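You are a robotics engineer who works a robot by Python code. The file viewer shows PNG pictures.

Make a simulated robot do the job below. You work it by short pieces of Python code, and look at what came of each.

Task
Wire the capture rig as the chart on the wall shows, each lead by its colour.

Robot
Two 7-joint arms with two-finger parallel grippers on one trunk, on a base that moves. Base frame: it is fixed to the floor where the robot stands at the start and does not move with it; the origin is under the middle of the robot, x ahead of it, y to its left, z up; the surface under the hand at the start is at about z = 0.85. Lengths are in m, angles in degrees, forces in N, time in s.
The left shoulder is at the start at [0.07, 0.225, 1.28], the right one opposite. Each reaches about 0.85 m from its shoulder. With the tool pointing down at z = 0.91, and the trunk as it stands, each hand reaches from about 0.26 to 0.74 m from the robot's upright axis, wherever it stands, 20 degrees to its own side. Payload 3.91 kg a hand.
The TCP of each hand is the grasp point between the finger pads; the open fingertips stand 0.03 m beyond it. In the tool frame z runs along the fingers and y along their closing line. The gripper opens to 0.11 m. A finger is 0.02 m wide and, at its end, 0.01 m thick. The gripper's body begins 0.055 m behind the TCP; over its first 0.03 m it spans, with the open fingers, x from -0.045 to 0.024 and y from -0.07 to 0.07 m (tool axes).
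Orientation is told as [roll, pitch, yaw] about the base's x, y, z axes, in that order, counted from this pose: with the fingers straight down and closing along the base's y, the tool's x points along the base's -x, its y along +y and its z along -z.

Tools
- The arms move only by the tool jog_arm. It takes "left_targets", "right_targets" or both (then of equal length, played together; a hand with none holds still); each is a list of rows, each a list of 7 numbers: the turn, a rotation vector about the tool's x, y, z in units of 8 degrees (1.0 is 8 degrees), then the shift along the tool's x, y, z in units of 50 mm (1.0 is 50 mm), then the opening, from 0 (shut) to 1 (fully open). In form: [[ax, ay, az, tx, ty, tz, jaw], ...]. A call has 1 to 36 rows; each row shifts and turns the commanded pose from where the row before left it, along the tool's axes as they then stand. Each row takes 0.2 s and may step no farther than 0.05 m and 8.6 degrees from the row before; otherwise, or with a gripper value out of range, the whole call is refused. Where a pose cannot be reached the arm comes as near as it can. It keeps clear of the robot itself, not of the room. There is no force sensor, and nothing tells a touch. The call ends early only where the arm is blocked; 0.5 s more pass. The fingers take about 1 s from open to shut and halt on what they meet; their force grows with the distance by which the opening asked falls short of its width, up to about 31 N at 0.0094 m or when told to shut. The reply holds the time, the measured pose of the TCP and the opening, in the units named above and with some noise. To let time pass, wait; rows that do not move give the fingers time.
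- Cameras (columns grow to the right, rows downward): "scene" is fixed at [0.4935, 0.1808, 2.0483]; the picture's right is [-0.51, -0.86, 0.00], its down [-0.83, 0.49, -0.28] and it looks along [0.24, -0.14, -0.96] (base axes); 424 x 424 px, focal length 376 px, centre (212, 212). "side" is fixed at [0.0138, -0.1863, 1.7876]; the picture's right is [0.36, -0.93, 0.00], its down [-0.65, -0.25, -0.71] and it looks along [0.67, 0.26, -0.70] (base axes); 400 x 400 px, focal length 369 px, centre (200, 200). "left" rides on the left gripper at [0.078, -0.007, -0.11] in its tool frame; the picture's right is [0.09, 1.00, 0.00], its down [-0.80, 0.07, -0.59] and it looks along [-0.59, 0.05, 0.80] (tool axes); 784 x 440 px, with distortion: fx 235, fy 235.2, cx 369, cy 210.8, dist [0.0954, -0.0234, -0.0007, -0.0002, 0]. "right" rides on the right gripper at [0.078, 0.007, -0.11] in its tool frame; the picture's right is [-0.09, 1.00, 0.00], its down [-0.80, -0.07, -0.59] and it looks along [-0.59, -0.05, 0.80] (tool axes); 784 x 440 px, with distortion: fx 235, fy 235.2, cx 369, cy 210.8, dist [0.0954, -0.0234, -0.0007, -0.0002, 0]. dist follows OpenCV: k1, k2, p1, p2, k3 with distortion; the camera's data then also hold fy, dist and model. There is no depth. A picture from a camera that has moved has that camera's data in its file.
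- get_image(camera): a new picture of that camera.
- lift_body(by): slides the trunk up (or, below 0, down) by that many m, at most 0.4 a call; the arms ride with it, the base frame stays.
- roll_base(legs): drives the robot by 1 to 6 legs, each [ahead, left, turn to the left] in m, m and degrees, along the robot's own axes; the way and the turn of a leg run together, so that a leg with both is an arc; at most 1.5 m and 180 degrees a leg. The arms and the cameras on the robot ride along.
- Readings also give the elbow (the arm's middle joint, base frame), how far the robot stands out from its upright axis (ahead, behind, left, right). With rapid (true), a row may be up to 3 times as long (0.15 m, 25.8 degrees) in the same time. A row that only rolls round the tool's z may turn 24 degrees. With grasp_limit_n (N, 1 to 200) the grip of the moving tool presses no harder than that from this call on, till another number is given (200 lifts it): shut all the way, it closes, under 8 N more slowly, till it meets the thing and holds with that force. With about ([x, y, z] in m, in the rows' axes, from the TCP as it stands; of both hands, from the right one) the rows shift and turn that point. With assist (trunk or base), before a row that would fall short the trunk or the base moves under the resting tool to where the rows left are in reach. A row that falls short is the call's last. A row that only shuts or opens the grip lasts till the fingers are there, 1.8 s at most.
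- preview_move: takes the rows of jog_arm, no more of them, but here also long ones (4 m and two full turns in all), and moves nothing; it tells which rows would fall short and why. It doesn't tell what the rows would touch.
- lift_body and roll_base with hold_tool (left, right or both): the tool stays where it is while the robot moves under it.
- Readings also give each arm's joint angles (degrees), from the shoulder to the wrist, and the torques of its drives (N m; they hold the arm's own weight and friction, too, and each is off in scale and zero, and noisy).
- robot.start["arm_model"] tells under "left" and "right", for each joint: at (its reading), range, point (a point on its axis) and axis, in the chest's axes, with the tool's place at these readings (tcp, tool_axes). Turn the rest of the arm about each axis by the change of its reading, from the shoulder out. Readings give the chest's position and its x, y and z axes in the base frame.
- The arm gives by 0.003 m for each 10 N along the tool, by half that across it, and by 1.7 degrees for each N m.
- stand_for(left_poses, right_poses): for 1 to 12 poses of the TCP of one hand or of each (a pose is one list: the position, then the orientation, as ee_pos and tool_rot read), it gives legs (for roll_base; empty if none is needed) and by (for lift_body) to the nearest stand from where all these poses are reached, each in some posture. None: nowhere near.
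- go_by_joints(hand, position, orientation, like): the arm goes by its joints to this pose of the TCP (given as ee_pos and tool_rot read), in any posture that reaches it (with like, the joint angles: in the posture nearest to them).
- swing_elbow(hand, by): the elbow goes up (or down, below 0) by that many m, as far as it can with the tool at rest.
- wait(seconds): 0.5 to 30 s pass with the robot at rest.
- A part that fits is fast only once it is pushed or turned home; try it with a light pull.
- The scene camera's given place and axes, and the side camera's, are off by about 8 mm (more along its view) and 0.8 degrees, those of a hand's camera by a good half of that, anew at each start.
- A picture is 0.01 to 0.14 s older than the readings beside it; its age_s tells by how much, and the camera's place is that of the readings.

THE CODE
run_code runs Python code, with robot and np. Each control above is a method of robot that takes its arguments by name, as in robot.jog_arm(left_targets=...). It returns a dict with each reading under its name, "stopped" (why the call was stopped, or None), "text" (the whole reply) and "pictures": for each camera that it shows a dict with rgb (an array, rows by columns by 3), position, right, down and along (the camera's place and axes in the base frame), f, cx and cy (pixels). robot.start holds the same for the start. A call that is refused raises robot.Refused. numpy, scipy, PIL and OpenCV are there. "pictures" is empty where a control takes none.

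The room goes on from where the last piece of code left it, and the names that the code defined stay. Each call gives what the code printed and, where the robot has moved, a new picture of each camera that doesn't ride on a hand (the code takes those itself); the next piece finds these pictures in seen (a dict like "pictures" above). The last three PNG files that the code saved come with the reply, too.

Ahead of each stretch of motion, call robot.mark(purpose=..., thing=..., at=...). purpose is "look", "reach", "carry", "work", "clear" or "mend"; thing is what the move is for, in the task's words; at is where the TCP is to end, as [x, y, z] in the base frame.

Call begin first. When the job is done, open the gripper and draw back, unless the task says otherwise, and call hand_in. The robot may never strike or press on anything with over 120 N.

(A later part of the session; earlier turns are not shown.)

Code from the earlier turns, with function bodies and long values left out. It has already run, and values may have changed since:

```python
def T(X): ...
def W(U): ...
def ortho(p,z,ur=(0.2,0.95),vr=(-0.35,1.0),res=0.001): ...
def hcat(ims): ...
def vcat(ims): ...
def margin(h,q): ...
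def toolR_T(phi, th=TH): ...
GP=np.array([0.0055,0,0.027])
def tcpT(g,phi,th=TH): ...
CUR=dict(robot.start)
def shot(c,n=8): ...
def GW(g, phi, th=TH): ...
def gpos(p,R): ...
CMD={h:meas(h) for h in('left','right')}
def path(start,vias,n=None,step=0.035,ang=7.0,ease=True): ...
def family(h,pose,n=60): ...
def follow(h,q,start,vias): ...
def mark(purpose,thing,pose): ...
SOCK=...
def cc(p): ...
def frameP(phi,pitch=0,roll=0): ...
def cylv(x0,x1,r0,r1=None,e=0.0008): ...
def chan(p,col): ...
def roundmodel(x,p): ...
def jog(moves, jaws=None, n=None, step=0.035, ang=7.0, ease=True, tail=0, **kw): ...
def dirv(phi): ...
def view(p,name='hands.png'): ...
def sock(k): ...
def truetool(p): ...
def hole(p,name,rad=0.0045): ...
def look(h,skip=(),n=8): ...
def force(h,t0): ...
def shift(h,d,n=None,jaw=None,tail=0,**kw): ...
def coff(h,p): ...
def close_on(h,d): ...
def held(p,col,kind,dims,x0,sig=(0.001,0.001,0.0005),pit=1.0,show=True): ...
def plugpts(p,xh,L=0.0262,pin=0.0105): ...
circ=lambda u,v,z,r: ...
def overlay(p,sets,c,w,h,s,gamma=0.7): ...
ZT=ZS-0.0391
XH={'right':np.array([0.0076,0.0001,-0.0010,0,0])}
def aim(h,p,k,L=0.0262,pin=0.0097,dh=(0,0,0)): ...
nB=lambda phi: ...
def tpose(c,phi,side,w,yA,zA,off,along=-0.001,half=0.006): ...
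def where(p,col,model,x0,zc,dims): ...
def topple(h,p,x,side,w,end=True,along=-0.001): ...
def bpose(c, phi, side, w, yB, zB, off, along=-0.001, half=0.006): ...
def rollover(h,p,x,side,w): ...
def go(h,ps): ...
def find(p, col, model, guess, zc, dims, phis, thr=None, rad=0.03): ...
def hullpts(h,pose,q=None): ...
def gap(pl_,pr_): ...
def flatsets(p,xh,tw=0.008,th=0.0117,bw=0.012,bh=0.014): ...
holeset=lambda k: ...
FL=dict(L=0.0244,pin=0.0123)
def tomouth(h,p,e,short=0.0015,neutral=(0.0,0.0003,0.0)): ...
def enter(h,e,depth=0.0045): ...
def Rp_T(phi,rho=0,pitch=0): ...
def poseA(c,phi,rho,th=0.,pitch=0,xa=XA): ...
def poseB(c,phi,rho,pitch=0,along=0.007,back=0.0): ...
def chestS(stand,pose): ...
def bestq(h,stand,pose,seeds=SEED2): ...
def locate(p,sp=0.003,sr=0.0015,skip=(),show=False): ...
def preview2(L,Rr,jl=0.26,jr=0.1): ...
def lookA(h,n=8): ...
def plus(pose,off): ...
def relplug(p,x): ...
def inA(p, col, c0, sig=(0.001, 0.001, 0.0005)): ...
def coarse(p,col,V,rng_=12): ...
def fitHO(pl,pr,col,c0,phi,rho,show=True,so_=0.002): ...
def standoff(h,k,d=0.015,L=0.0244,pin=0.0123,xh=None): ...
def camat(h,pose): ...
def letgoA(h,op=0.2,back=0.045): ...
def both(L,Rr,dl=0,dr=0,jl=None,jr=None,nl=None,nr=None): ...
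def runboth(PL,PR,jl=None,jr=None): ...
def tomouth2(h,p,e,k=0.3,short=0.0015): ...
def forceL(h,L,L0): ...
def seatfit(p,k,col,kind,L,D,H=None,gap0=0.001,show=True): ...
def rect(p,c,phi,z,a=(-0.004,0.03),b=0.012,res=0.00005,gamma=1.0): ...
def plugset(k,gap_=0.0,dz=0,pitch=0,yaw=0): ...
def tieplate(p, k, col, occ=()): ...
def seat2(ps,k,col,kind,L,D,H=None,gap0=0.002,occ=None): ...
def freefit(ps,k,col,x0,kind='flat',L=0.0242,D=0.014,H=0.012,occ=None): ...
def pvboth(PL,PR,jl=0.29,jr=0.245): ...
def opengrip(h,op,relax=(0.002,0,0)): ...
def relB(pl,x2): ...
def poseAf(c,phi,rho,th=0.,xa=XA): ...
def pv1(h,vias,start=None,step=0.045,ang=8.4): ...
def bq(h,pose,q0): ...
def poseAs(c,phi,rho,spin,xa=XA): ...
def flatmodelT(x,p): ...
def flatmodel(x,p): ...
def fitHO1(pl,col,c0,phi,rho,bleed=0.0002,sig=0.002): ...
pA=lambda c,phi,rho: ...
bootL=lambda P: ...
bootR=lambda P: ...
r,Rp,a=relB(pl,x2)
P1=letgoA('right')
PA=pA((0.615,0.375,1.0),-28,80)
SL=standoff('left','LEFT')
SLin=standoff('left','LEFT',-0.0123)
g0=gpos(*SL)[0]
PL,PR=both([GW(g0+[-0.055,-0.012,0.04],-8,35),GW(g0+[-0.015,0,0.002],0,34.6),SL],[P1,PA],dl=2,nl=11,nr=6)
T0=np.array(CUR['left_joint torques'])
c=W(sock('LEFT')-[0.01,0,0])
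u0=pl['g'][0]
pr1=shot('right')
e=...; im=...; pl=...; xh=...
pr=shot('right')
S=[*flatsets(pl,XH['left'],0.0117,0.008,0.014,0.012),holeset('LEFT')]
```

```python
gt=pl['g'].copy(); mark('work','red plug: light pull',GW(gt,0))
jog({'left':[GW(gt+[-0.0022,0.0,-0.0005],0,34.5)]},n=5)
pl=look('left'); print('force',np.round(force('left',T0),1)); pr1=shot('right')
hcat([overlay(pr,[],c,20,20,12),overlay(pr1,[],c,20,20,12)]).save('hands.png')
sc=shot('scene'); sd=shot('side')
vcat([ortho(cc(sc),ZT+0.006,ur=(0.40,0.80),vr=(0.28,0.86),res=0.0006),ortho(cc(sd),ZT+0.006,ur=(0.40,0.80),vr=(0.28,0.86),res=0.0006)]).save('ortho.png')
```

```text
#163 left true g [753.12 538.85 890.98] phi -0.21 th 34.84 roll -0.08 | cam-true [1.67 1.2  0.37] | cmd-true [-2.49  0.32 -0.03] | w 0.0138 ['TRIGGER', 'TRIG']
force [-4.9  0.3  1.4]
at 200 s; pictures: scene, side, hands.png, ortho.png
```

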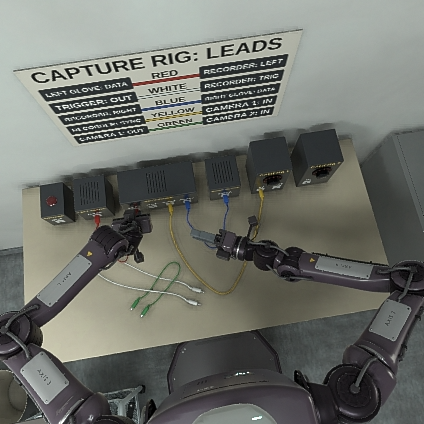

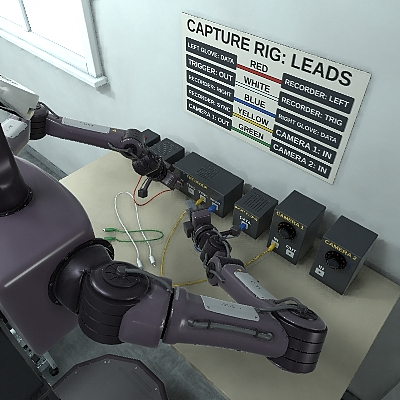

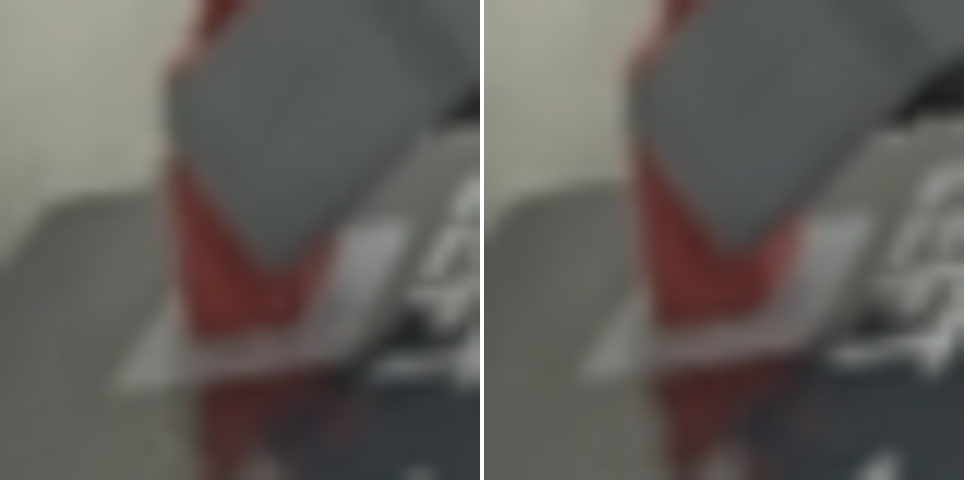

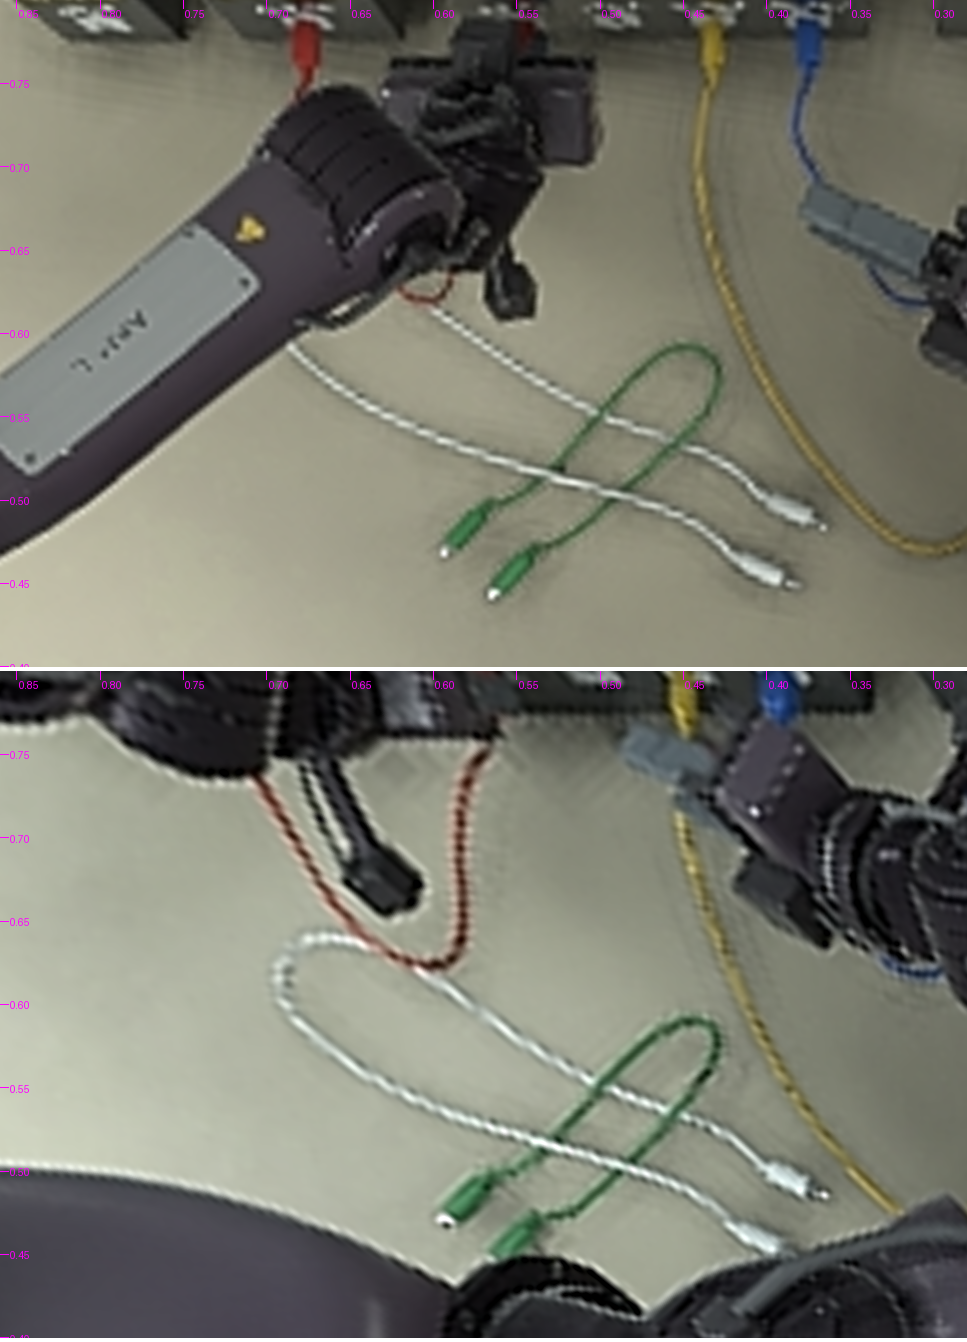

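```python
qL=np.array(CUR['left_joint angles']); qR=np.array(CUR['right_joint angles']); print(np.round(qL),np.round(qR))
w2=np.array([0.458,0.402,ZT+0.006]); wph=-113
gpre=w2-0.012*dirv(wph)+[0,0,0.04]
p_,R_=CMD['left']
Lv=[(p_-R_[:,2]*0.03+W([-0.004,0,0]),R_),GW(np.array([0.66,0.55,0.98]),-25),GW(np.array([0.55,0.52,0.98]),-70),GW(gpre,wph)]
P=path(CMD['left'],Lv); print(len(P),[round(float(gap(a,CMD['right'])),3) for a in P]); print(pv1('left',Lv+[GW(w2-0.005*dirv(wph),wph)]))
print(follow('left',qL,CMD['left'],Lv)); print(bq('left',GW(w2,wph),qL))
print(bq('left',GW(np.array([0.73,0.7842,0.889]),0),qL))
for nm,g_ in(('g1',(0.483,0.578)),('g2',(0.457,0.551))):
    print(nm,[(np.round(q).astype(int).tolist(),int(margin('right',q))) for q in family('right',GW(np.array([*g_,0.856]),140),40)], bq('right',GW(np.array([*g_,0.856]),140),qR))
```

```text
[ 78.  44. -99.  91. -44. -33. 125.] [  67.   54. -109.  110.   19.    3.  -27.]
20 [0.101, 0.1, 0.109, 0.115, 0.123, 0.128, 0.134, 0.142, 0.143, 0.146, 0.151, 0.154, 0.151, 0.145, 0.14, 0.124, 0.111, 0.105, 0.096, 0.088]
(16, 'every row is in reach')
([34, 27, 19, 20], [array([ 79.0777,  46.2019, -96.9964,  97.6106, -49.6715, -34.095 , 129.2651]), array([ 87.6901,  66.0734, -98.6002, 116.6835, -47.2212, -18.2523, 106.7702]), array([  88.7969,   76.646 , -100.5473,  124.2862,  -48.4442,    7.7699,   66.0828]), array([  80.7548,   51.5526, -106.9479,  116.3758,  -48.9141,   11.982 ,   37.9423])])
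([77, 47, -111, 112, -44, 9, 36], 31, np.float64(0.0))
([74, 69, -98, 85, -32, -10, 99], 49, np.float64(0.0))
g1 [] ([75, -17, -106, 52, -58, 27, 24], 6, np.float64(0.0))
g2 [([81, -9, -114, 70, -46, 28, 37], 13), ([65, -8, -91, 63, -69, 10, 19], 15), ([92, -14, -130, 74, -22, 35, 55], 8)] ([74, -8, -104, 67, -57, 21, 28], 14, np.float64(0.0))
at 200 s; pictures: scene, side
```

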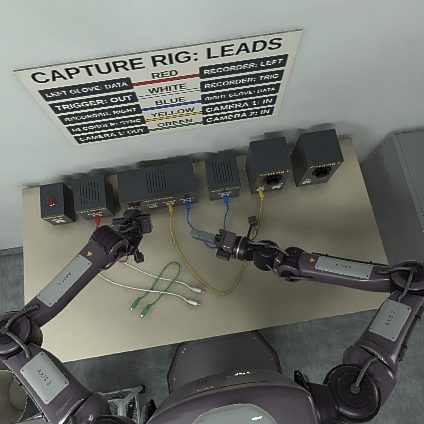

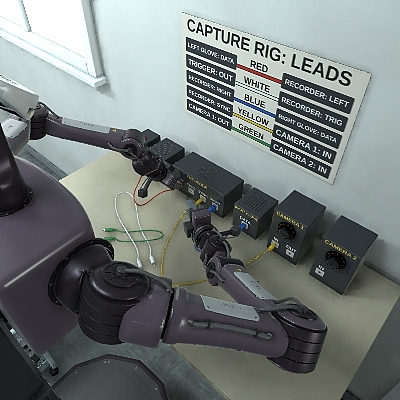

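```python
COL='white'
mark('clear','red plug in RECORDER: LEFT',GW(np.array([0.72,0.54,0.93]),0))
p_,R_=opengrip('left',0.26,(0.002,0,0))
Lv[0]=(p_-R_[:,2]*0.03+W([-0.006,0,0]),R_)
mark('reach','white plug',GW(w2,wph))
jog({'left':Lv})
pl=look('left'); view(pl)
DW=np.array([0.024,0.012])
xw,im=where(pl,'white',roundmodel,np.r_[w2,wph,DW],ZT+0.006,DW); im.save('fit.png')
```

```text
#167 left true g [465.04 417.19 896.41] phi -112.97 th 35.22 roll -0.16 | cam-true [-2.55  0.32  0.05] | cmd-true [-2.36 -4.15 -0.58] | w 0.0291 ['C2IN']
  plug [459.6 399.2 855.8] phi -116.0 dims [24.1 11.4] cost 14.3 | from grasp point: along 18.7 left 2.0 z -40.6
at 206 s; pictures: scene, side, hands.png, fit.png
```

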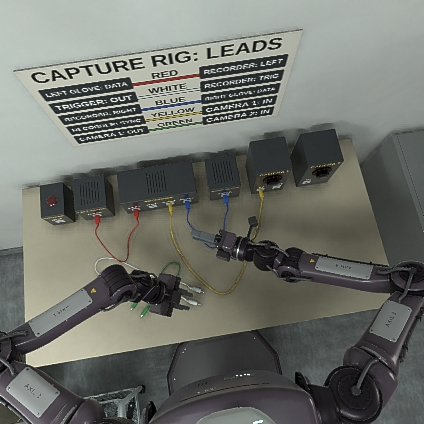

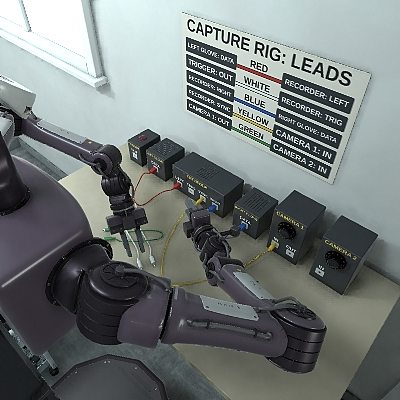

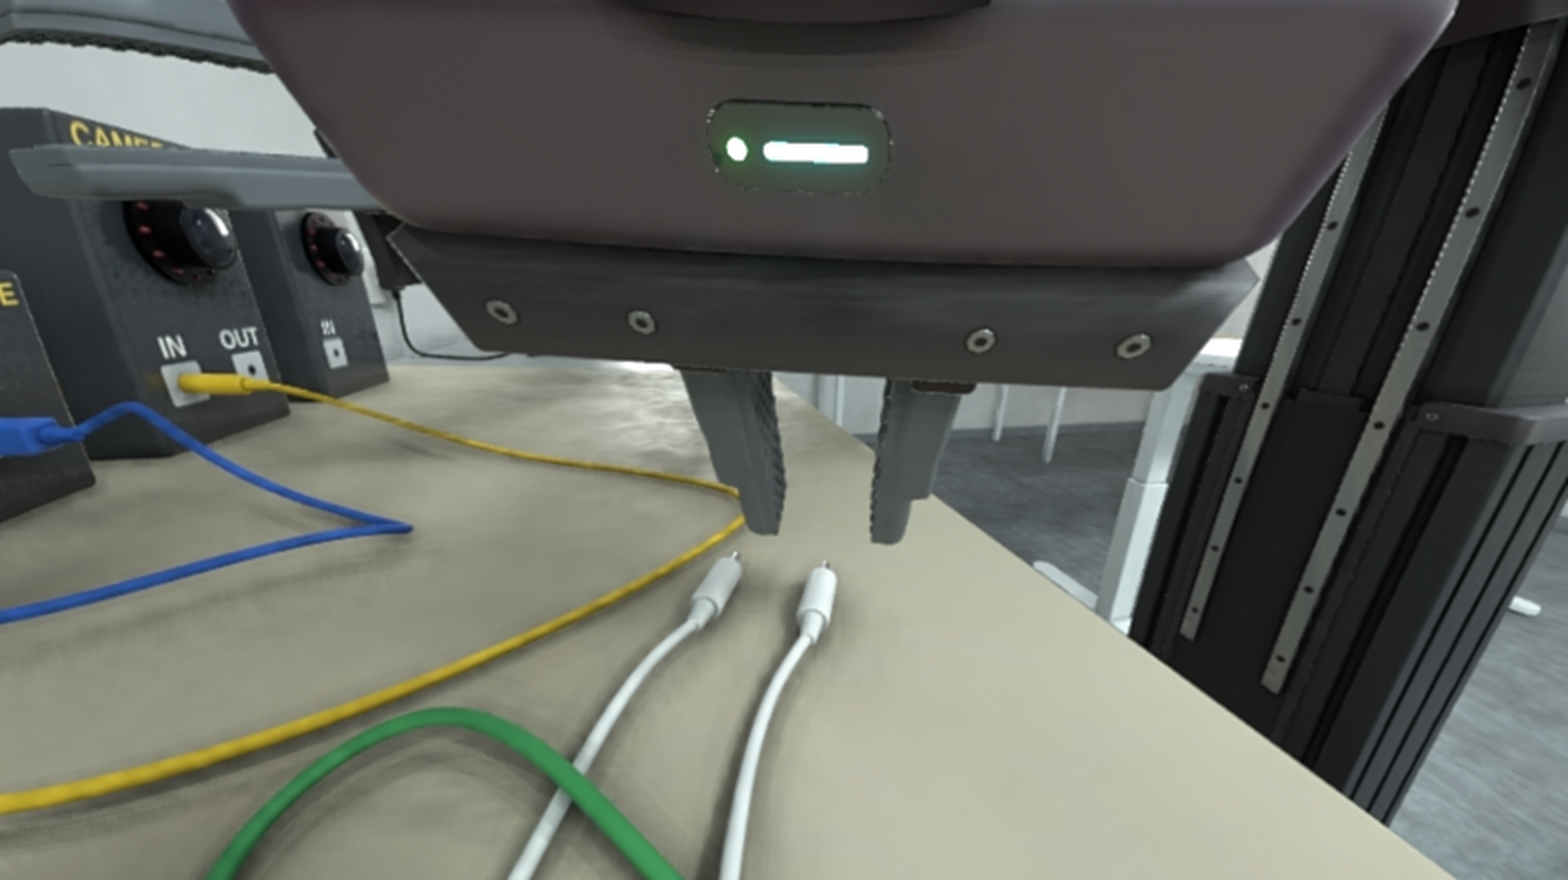

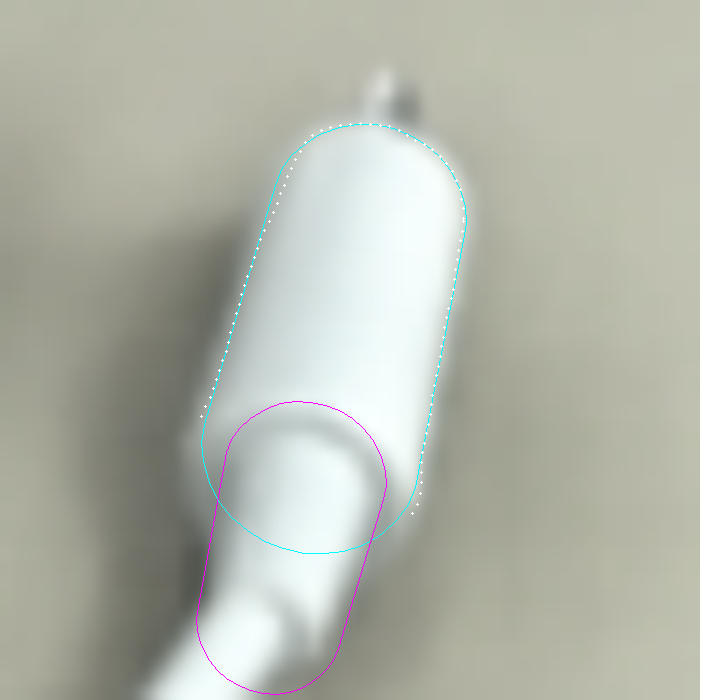

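```python
_chan0=chan
def chan(p,col):
    if col=='white2':
        f=p['f32']; return 260*(f[...,2]-f[...,0])/(f[...,2]+f[...,0]+30)*2+45
    return _chan0(p,col)
locate(pl,skip=tuple(SOCK)); pl['g']=gpos(*truetool(pl))[0]; print(np.round(pl['g']*1e3,1),np.round(coff('left',pl)*1e3,1))
xw,im=where(pl,'white2',roundmodel,xw,ZT+0.0058,np.array([0.024,0.012]))
xw1,im1=where(pl,'white2',roundmodel,np.r_[0.495,0.383,0,-116,0.024,0.012],ZT+0.0058,np.array([0.024,0.012]))
g=xw[:3]-0.0055*dirv(xw[3]); g[2]=0.8563; g=g+0.7*coff('left',pl); G=GW(g,xw[3]); mark('reach','white plug',G)
jog({'left':[GW(g-0.005*dirv(xw[3])+[0,0,0.02],xw[3]),G]},{'left':0.26},n=6)
pl=look('left',skip=tuple(SOCK))
xw,im2=where(pl,'white2',roundmodel,xw,ZT+0.0058,np.array([0.024,0.012]))
hcat([im.resize((500,500)),im2.resize((500,500)),overlay(pl,[],W(xw[:3]),50,42,6,1.0)]).save('hands.png')
```

```text
[462.2 416.  896. ] [ 0.5 -3.  -0.1]
  plug [457.2 398.8 855.6] phi -116.3 dims [24.2 12.6] cost 7.1 | from grasp point: along 17.8 left 2.1 z -40.3
  plug [492.8 381.5 855.6] phi -115.9 dims [24.1 12.5] cost 5.3 | from grasp point: along 19.8 left 41.7 z -40.3
#168 left true g [460.97 402.22 857.12] phi -116.27 th 35.15 roll 0.01 | cam-true [0.3 1.5 0.5] | cmd-true [-0.98 -0.58 -0.91] | w 0.0291 []
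  plug [458.1 399.4 855.7] phi -115.5 dims [24.7 12.1] cost 12.4 | from grasp point: along 3.8 left -1.4 z -1.5
at 207 s; pictures: scene, side, hands.png
```

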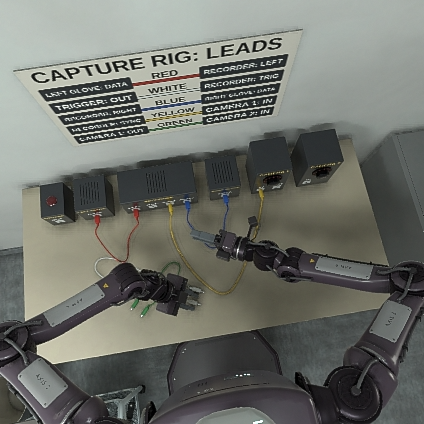

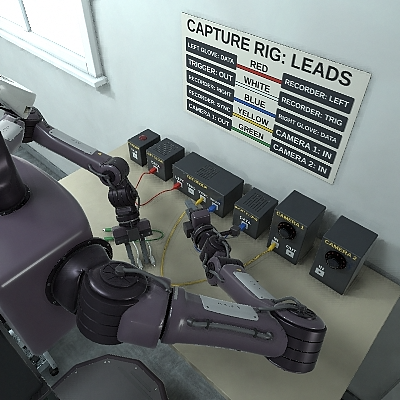

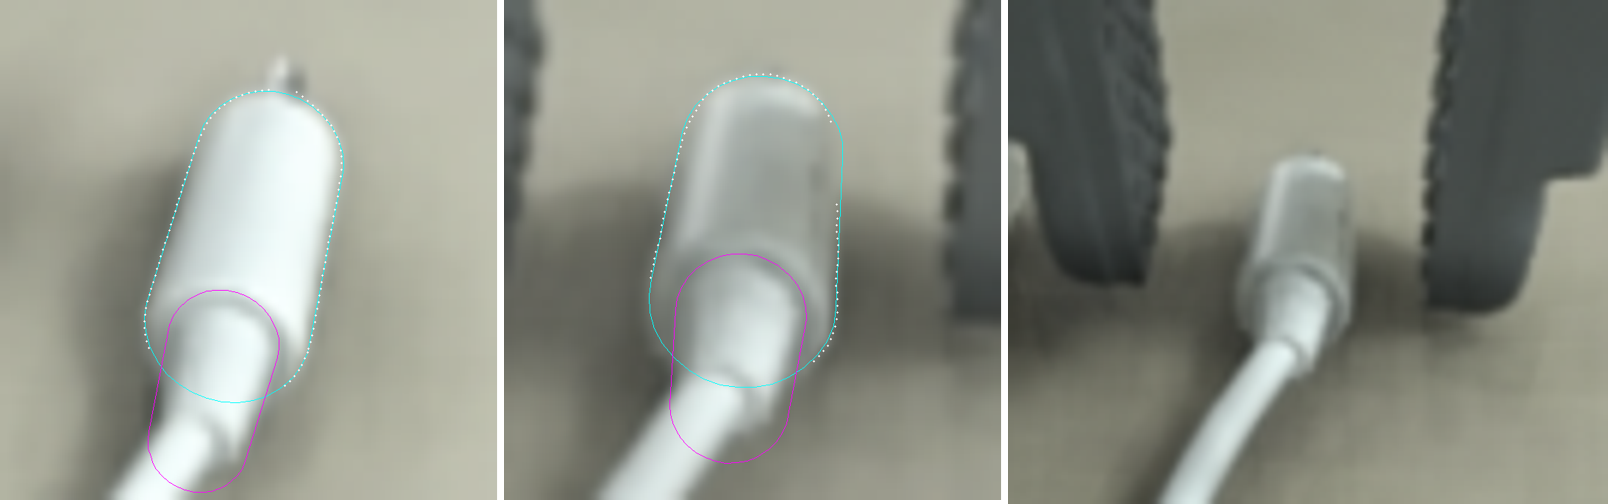

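```python
def setlean(t):
    global LEAN; LEAN=t; toolR_T.__defaults__=(t,); GW.__defaults__=(t,); tcpT.__defaults__=(t,)
def standoff(h,k,d=0.015,L=0.0244,pin=0.0123,xh=None):
    xh=XH[h] if xh is None else xh
    Rq=frameP(0,-xh[4]); g=sock(k)-[d+pin+L/2,0,0]-Rq@xh[:3]
    return GW(g,-xh[3],LEAN-xh[4])
setlean(24)
g,phi,th,_=gpos(*CMD['left']); g1_=g-0.0018*dirv(phi)-0.0015*nB(phi)+[0,0,-0.0006]
jog({'left':[GW(g1_,-115.8,24)]},n=2,ease=False)
pl=look('left',skip=tuple(SOCK))
xw,im2=where(pl,'white2',roundmodel,xw,ZT+0.0058,np.array([0.0245,0.012]))
hcat([im2,overlay(pl,[],W(xw[:3]),50,42,8,1.0)]).save('hands.png')
```

```text
#169 left true g [458.66 404.53 856.77] phi -115.79 th 24.08 roll 0.14 | cam-true [0.3 1.5 0.5] | cmd-true [ 0.79 -0.61 -1.16] | w 0.0291 []
  plug [457.1 400.8 855.6] phi -115.1 dims [24.9 12.4] cost 16.0 | from grasp point: along 4.0 left 0.2 z -1.1
at 208 s; pictures: scene, side, hands.png
```

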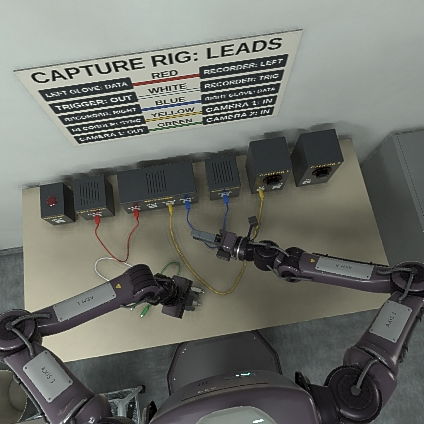

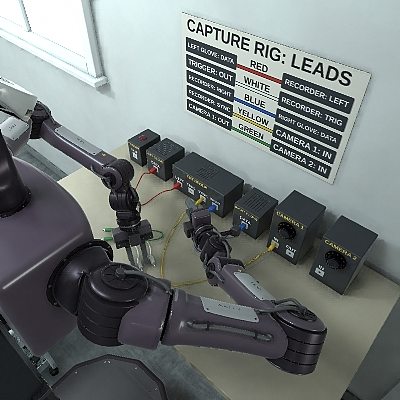

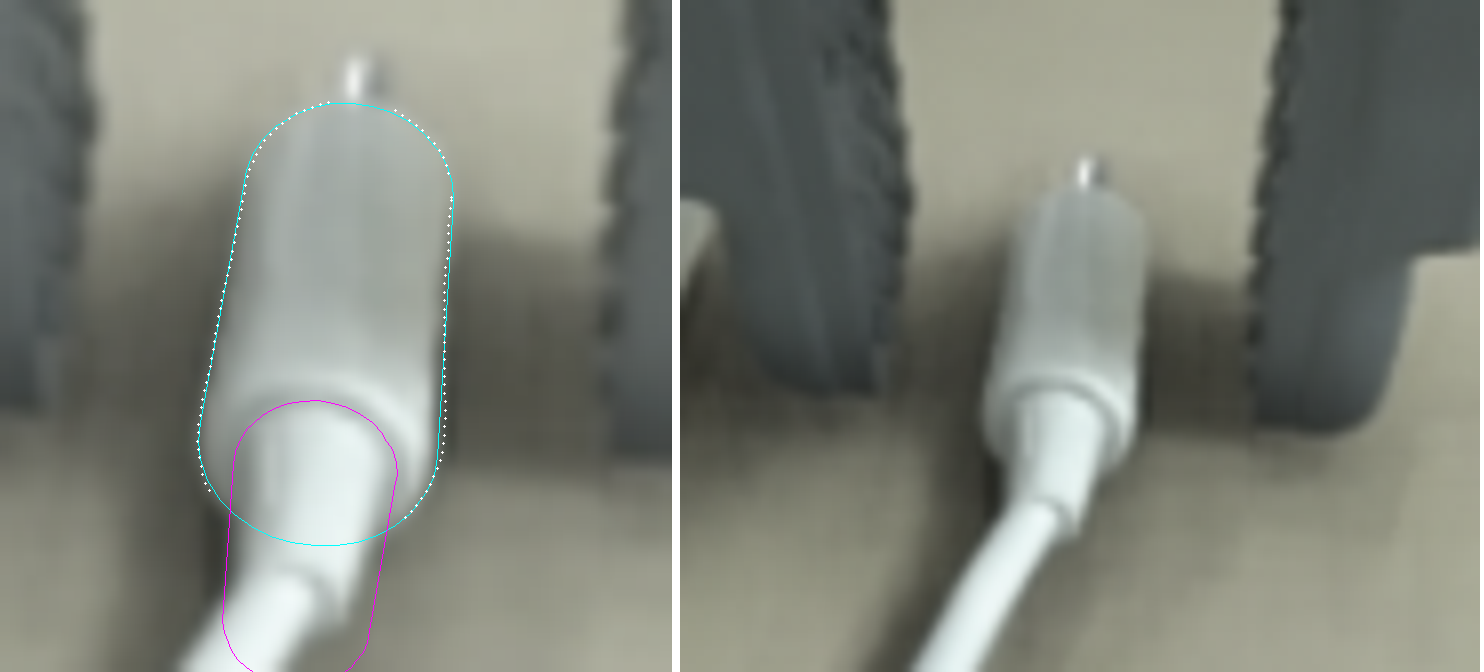

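```python
close_on('left',-0.0012*dirv(-115.8)+[0,0,-0.0004])
pl=look('left',skip=tuple(SOCK))
print(pl['g'][2]*1e3)
xh,im=held(pl,'white','round',(0.0245,0.012),np.array([0.005,0.0003,-0.0006]),sig=(0.002,0.001,0.0005))
xh2,im2=held(pl,'white2','round',(0.0245,0.012),np.array([0.005,0.0003,-0.0006]),sig=(0.002,0.001,0.0005))
def jacksets(p,xh,L=0.0245,D=0.012,pin=0.0145):
    P_,R_=truetool(p); Rp=R_@toolR_T(0).T; Rq=Rp@frameP(xh[3],xh[4]); c=P_+R_@GP+Rp@xh[:3]
    return [(cylv(-L/2,L/2,D/2)@Rq.T+c,(255,0,0)),(np.vstack([cylv(L/2,L/2+pin-0.00175,0.00175),cylv(L/2,L/2+pin-0.0005,0.00124),[[L/2+pin,0,0]]])@Rq.T+c,(0,255,255))]
cpl=W(pl['g']+0.008*dirv(-116))
hcat([im.resize((600,600)),overlay(pl,jacksets(pl,xh),cpl,20,30,10,1.0),overlay(pl,[],cpl,20,30,10,1.0)]).save('hands.png')
```

```text
#170 left true g [459.63 404.72 855.24] phi -115.91 th 24.12 roll -0.02 | cam-true [0.3 1.5 0.5] | cmd-true [ 0.34  0.27 -0.03] | w 0.0108 []
855.2384710864875
 held [ 6.8   0.51 -0.6   0.12 -0.16 11.95] 7.61 26
 held [ 6.19 -0.03 -0.52 -0.03  0.02 12.  ] 0.55 20
at 209 s; pictures: scene, side, hands.png
```

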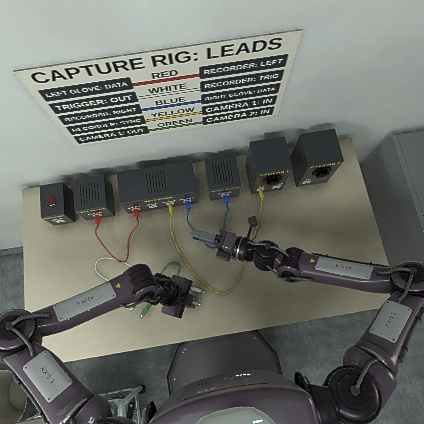

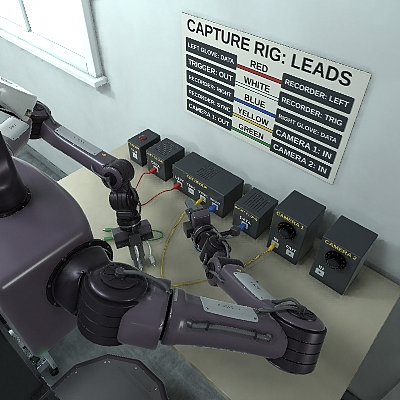

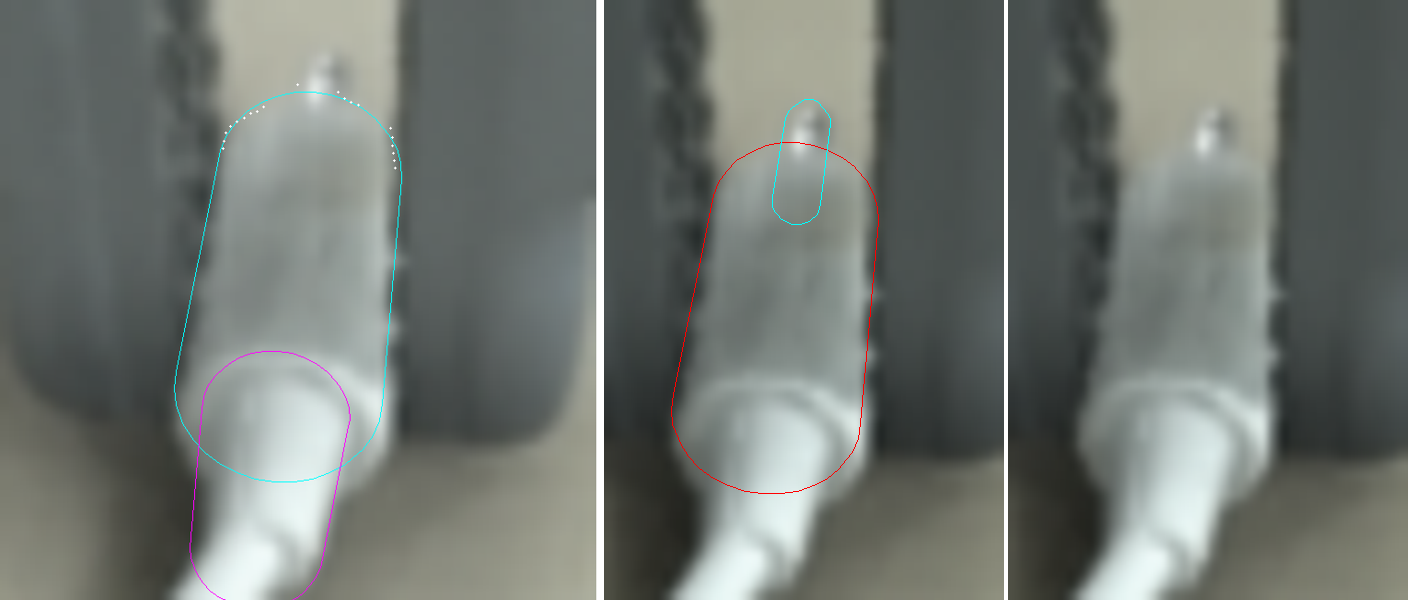

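```python
JK=dict(L=0.025,pin=0.0145)
XH['left']=np.array([0.0058,0.0002,-0.0006,0.4,0.0])
SL=standoff('left','TRIGGER',0.014,**JK); SLin=standoff('left','TRIGGER',-0.0145,**JK); g0=gpos(*SL)[0]
Lv=[GW(np.array([0.461,0.41,0.90]),-114),GW(np.array([0.47,0.47,0.99]),-100),GW(np.array([0.505,0.60,1.06]),-68),GW(np.array([0.585,0.745,1.02]),-30),GW(g0+[-0.05,-0.002,0.035],-5),GW(g0+[-0.014,0,0.002],-0.4),SL]
print(pv1('left',Lv),min(gap(a,CMD['right']) for a in path(CMD['left'],Lv)))
mark('carry','white plug to TRIGGER: OUT',SL)
jog({'left':Lv})
pl=look('left')
e=aim('left',pl,'TRIGGER',**JK); print(hole(pl,'TRIGGER',0.004))
ring=lambda k,r=0.0022:(W(sock(k)+np.array([[0,r*np.cos(t),r*np.sin(t)] for t in np.linspace(0,6.28,24)])),(0,255,0))
c=W(sock('TRIGGER')-[0.02,0,0])
hcat([overlay(pl,jacksets(pl,XH['left'],0.025,0.012,0.0145)+[ring('TRIGGER')],c,26,40,10,1.0),overlay(pl,[],c,26,40,10,1.0)]).save('hands.png')
sc=shot('scene'); ortho(cc(sc),ZT+0.004).save('ortho.png')
```

```text
(17, 'every row is in reach') 0.07319088087820275
#171 left true g [731.03 786.47 888.67] phi -0.31 th 24.19 roll -0.05 | cam-true [0.3 1.5 0.5] | cmd-true [ 0.1  -2.47  0.86] | w 0.0108 []
   tip->hole [14.1  -2.48  0.75]  front->plate 28.60
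(array([ 0.0007, -0.0007]), np.float64(0.004875590456570926))
at 214 s; pictures: scene, side, hands.png, ortho.png
```

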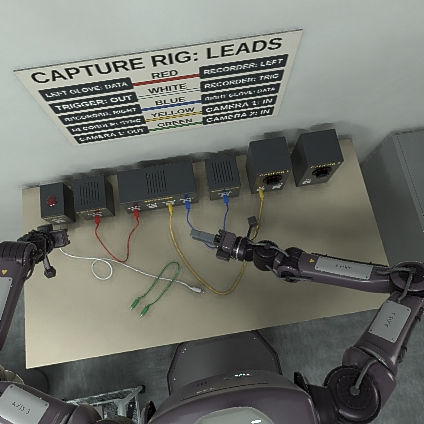

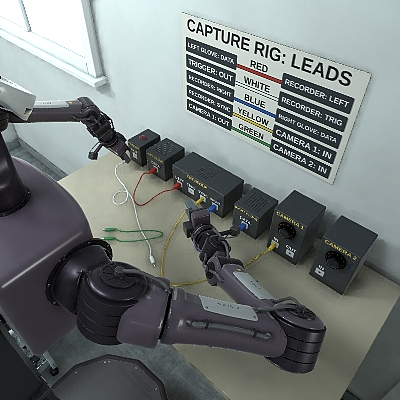

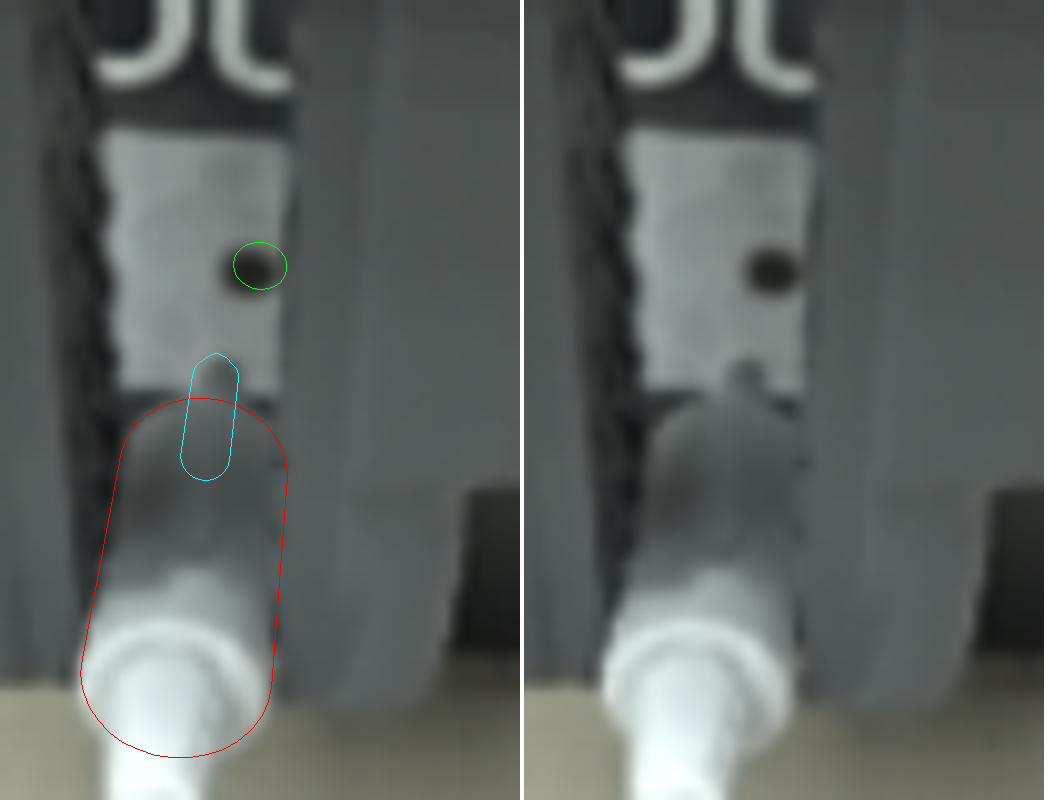

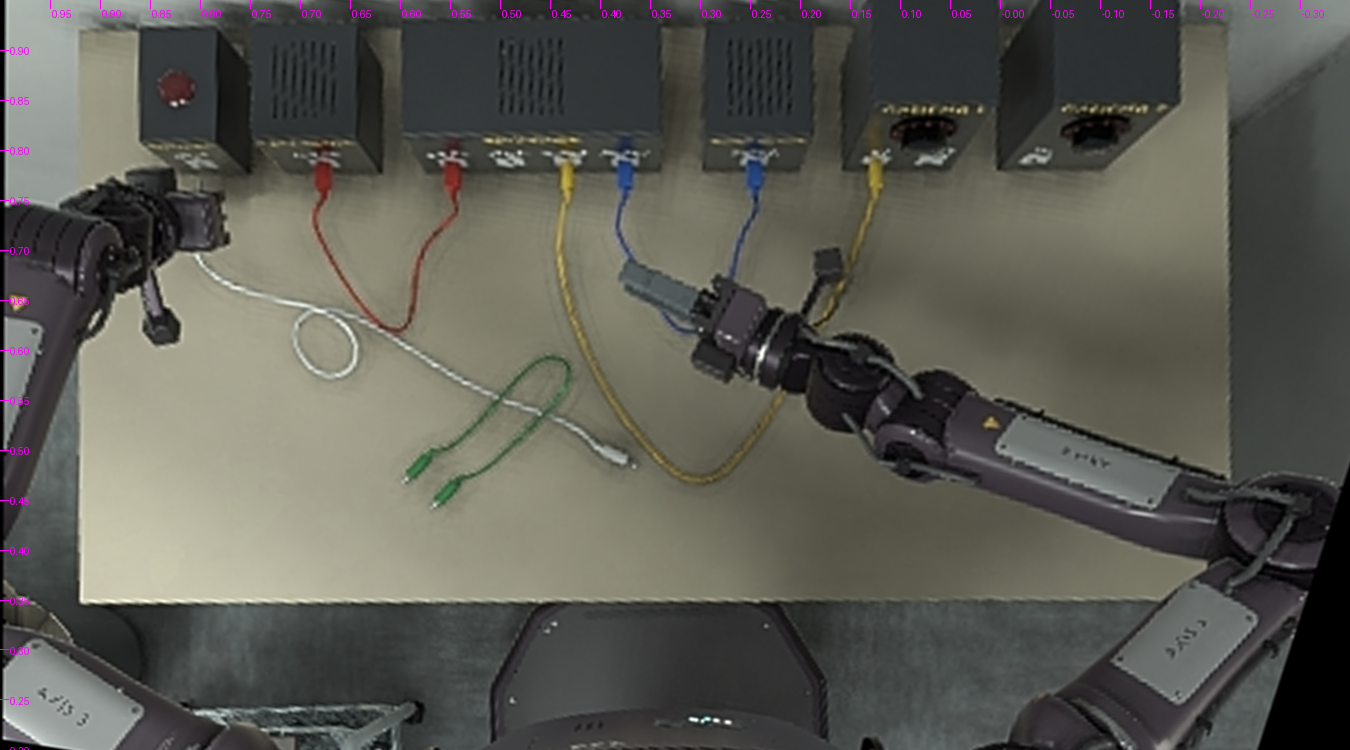

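```python
m,dia=hole(pl,'TRIGGER',0.0035); print(m,dia)
e=aim('left',pl,'TRIGGER',dh=(0,m[0],m[1]),**JK)
cf=coff('left',pl); d=e-0.3*(cf-np.array([0,-0.0005,0])); P_,R_=CMD['left']
mark('carry','white plug to TRIGGER: OUT',SLin)
jog({'left':[(P_+W([d[0]*0.3,d[1],d[2]]),R_),(P_+W([d[0]-0.004,d[1],d[2]]),R_)]},n=4)
T0=np.array(CUR['left_joint torques'])
p0=pl; pl=look('left'); m2,dia=hole(pl,'TRIGGER',0.0035); print(m2,dia)
e=aim('left',pl,'TRIGGER',dh=(0,m2[0],m2[1]),**JK)
c=W(sock('TRIGGER')-[0.006,0,0])
hcat([overlay(pl,jacksets(pl,XH['left'],0.025,0.012,0.0145)+[ring('TRIGGER')],c,16,24,16,1.0),overlay(pl,[],c,16,24,16,1.0),overlay(p0,[],c,16,24,16,1.0)]).save('hands.png')
```

```text
[ 0.0008 -0.0007] 0.00438473683651607
   tip->hole [14.1  -1.67  0.06]  front->plate 28.60
#173 left true g [742.02 784.07 888.66] phi -0.29 th 24.04 roll -0.09 | cam-true [0.3 1.5 0.5] | cmd-true [-0.82 -1.15  0.67] | w 0.0108 []
[ 0.0011 -0.0007] 0.0042774352429749635
   tip->hole [3.11 1.04 0.15]  front->plate 17.61
at 215 s; pictures: scene, side, hands.png
```

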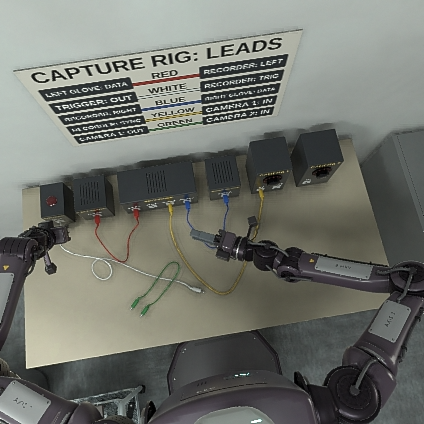

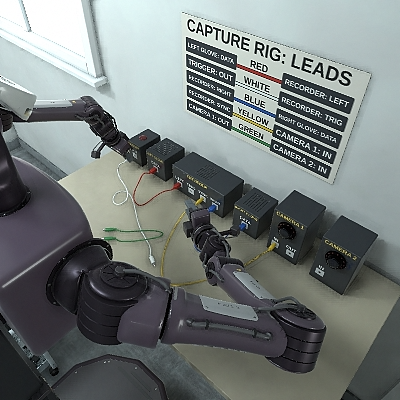

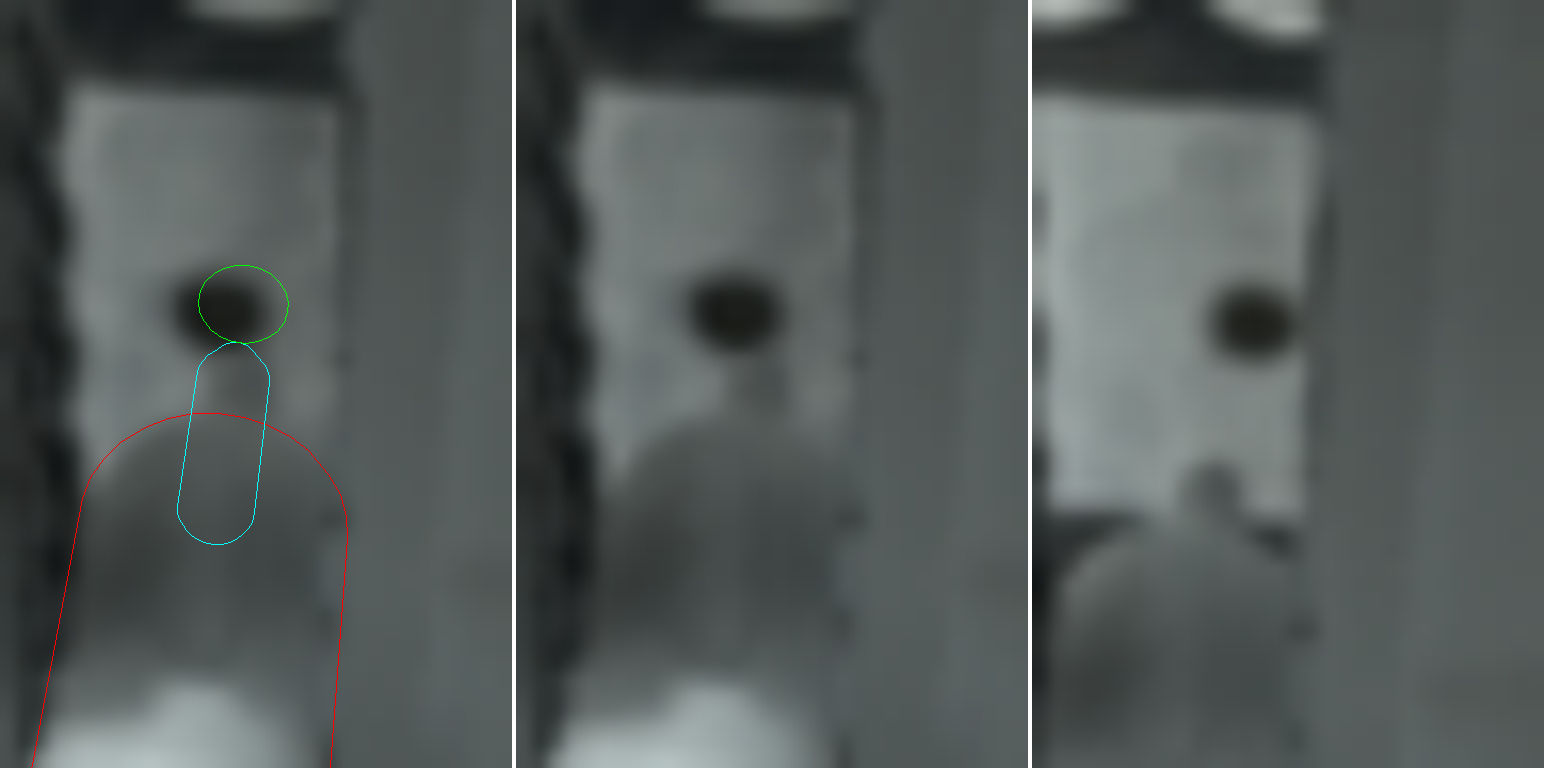

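```python
mark('work','white plug into TRIGGER: OUT',SLin)
u0=pl['g'][0]; p0=pl
enter('left',np.array([0.003,0.0012,0.0004]),0.006)
pl=look('left'); print('force',np.round(force('left',T0),1))
e=aim('left',pl,'TRIGGER',dh=(0,m2[0],m2[1]),**JK)
hcat([overlay(pl,jacksets(pl,XH['left'],0.025,0.012,0.0145)+[ring('TRIGGER')],c,16,24,16,1.0),overlay(pl,[],c,16,24,16,0.8)]).save('hands.png')
```

```text
#174 left true g [749.82 785.72 887.52] phi -0.35 th 24.12 roll -0.10 | cam-true [0.3 1.5 0.5] | cmd-true [ 0.38 -1.6   2.21] | w 0.0108 []
force [ 3.1  0.9 -2.5]
   tip->hole [-4.69 -0.58  1.25]  front->plate 9.81
at 217 s; pictures: scene, side, hands.png
```

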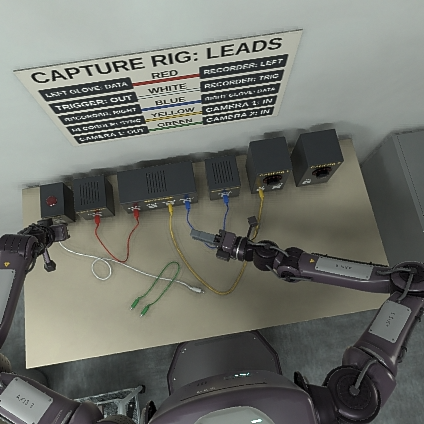

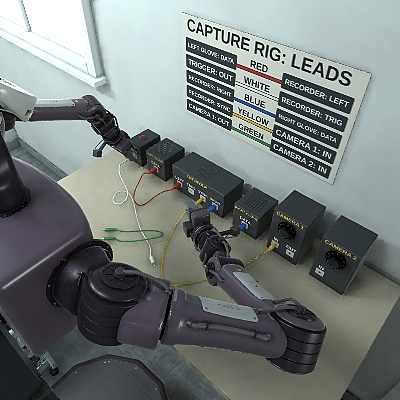

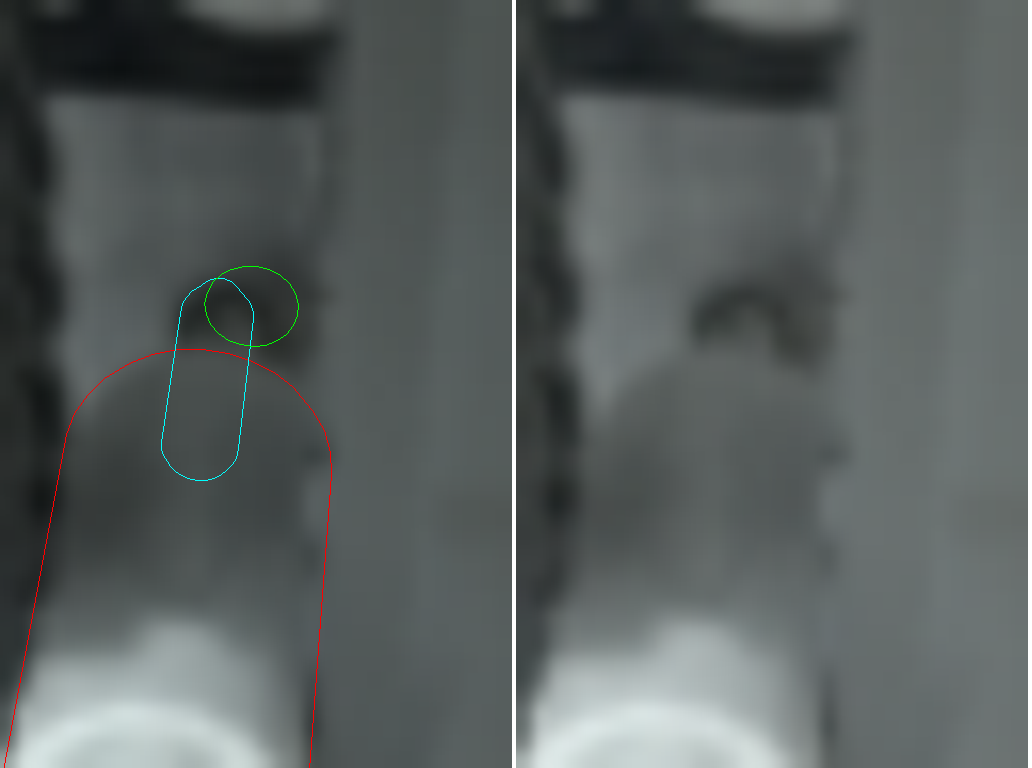

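```python
u0=pl['g'][0]
shift('left',[0.009,0,-0.0003],n=4)
pl=look('left'); print('force',np.round(force('left',T0),1)); p1=pl
if pl['g'][0]-u0>0.004:
    g,phi,th,_=gpos(*CMD['left']); d=0.7596+0.0105-g[0]
    jog({'left':[GW(g+[d,0.0,0.0],phi,th+1.0)]},n=5)
    pl=look('left'); print('force',np.round(force('left',T0),1))
e=aim('left',pl,'TRIGGER',dh=(0,m2[0],m2[1]),**JK)
c=W(sock('TRIGGER')-[0.012,0,0])
hcat([overlay(p1,jacksets(p1,XH['left'],0.025,0.012,0.0145),c,20,32,12,0.7),overlay(pl,jacksets(pl,XH['left'],0.025,0.012,0.0145),c,20,32,12,0.7),overlay(pl,[],c,20,32,12,0.6)]).save('hands.png')
```

```text
#175 left true g [755.59 785.   889.61] phi -0.48 th 23.83 roll -0.02 | cam-true [0.3 1.5 0.5] | cmd-true [ 3.61 -0.88 -0.18] | w 0.0108 []
force [ 6.5  1.2 -1.9]
#176 left true g [760.78 784.95 888.73] phi -0.60 th 23.88 roll -0.00 | cam-true [0.3 1.5 0.5] | cmd-true [ 9.32 -0.83  0.7 ] | w 0.0108 []
force [13.6  1.8 -3.5]
   tip->hole [-15.64   0.34   0.18]  front->plate -1.14
at 219 s; pictures: scene, side, hands.png
```

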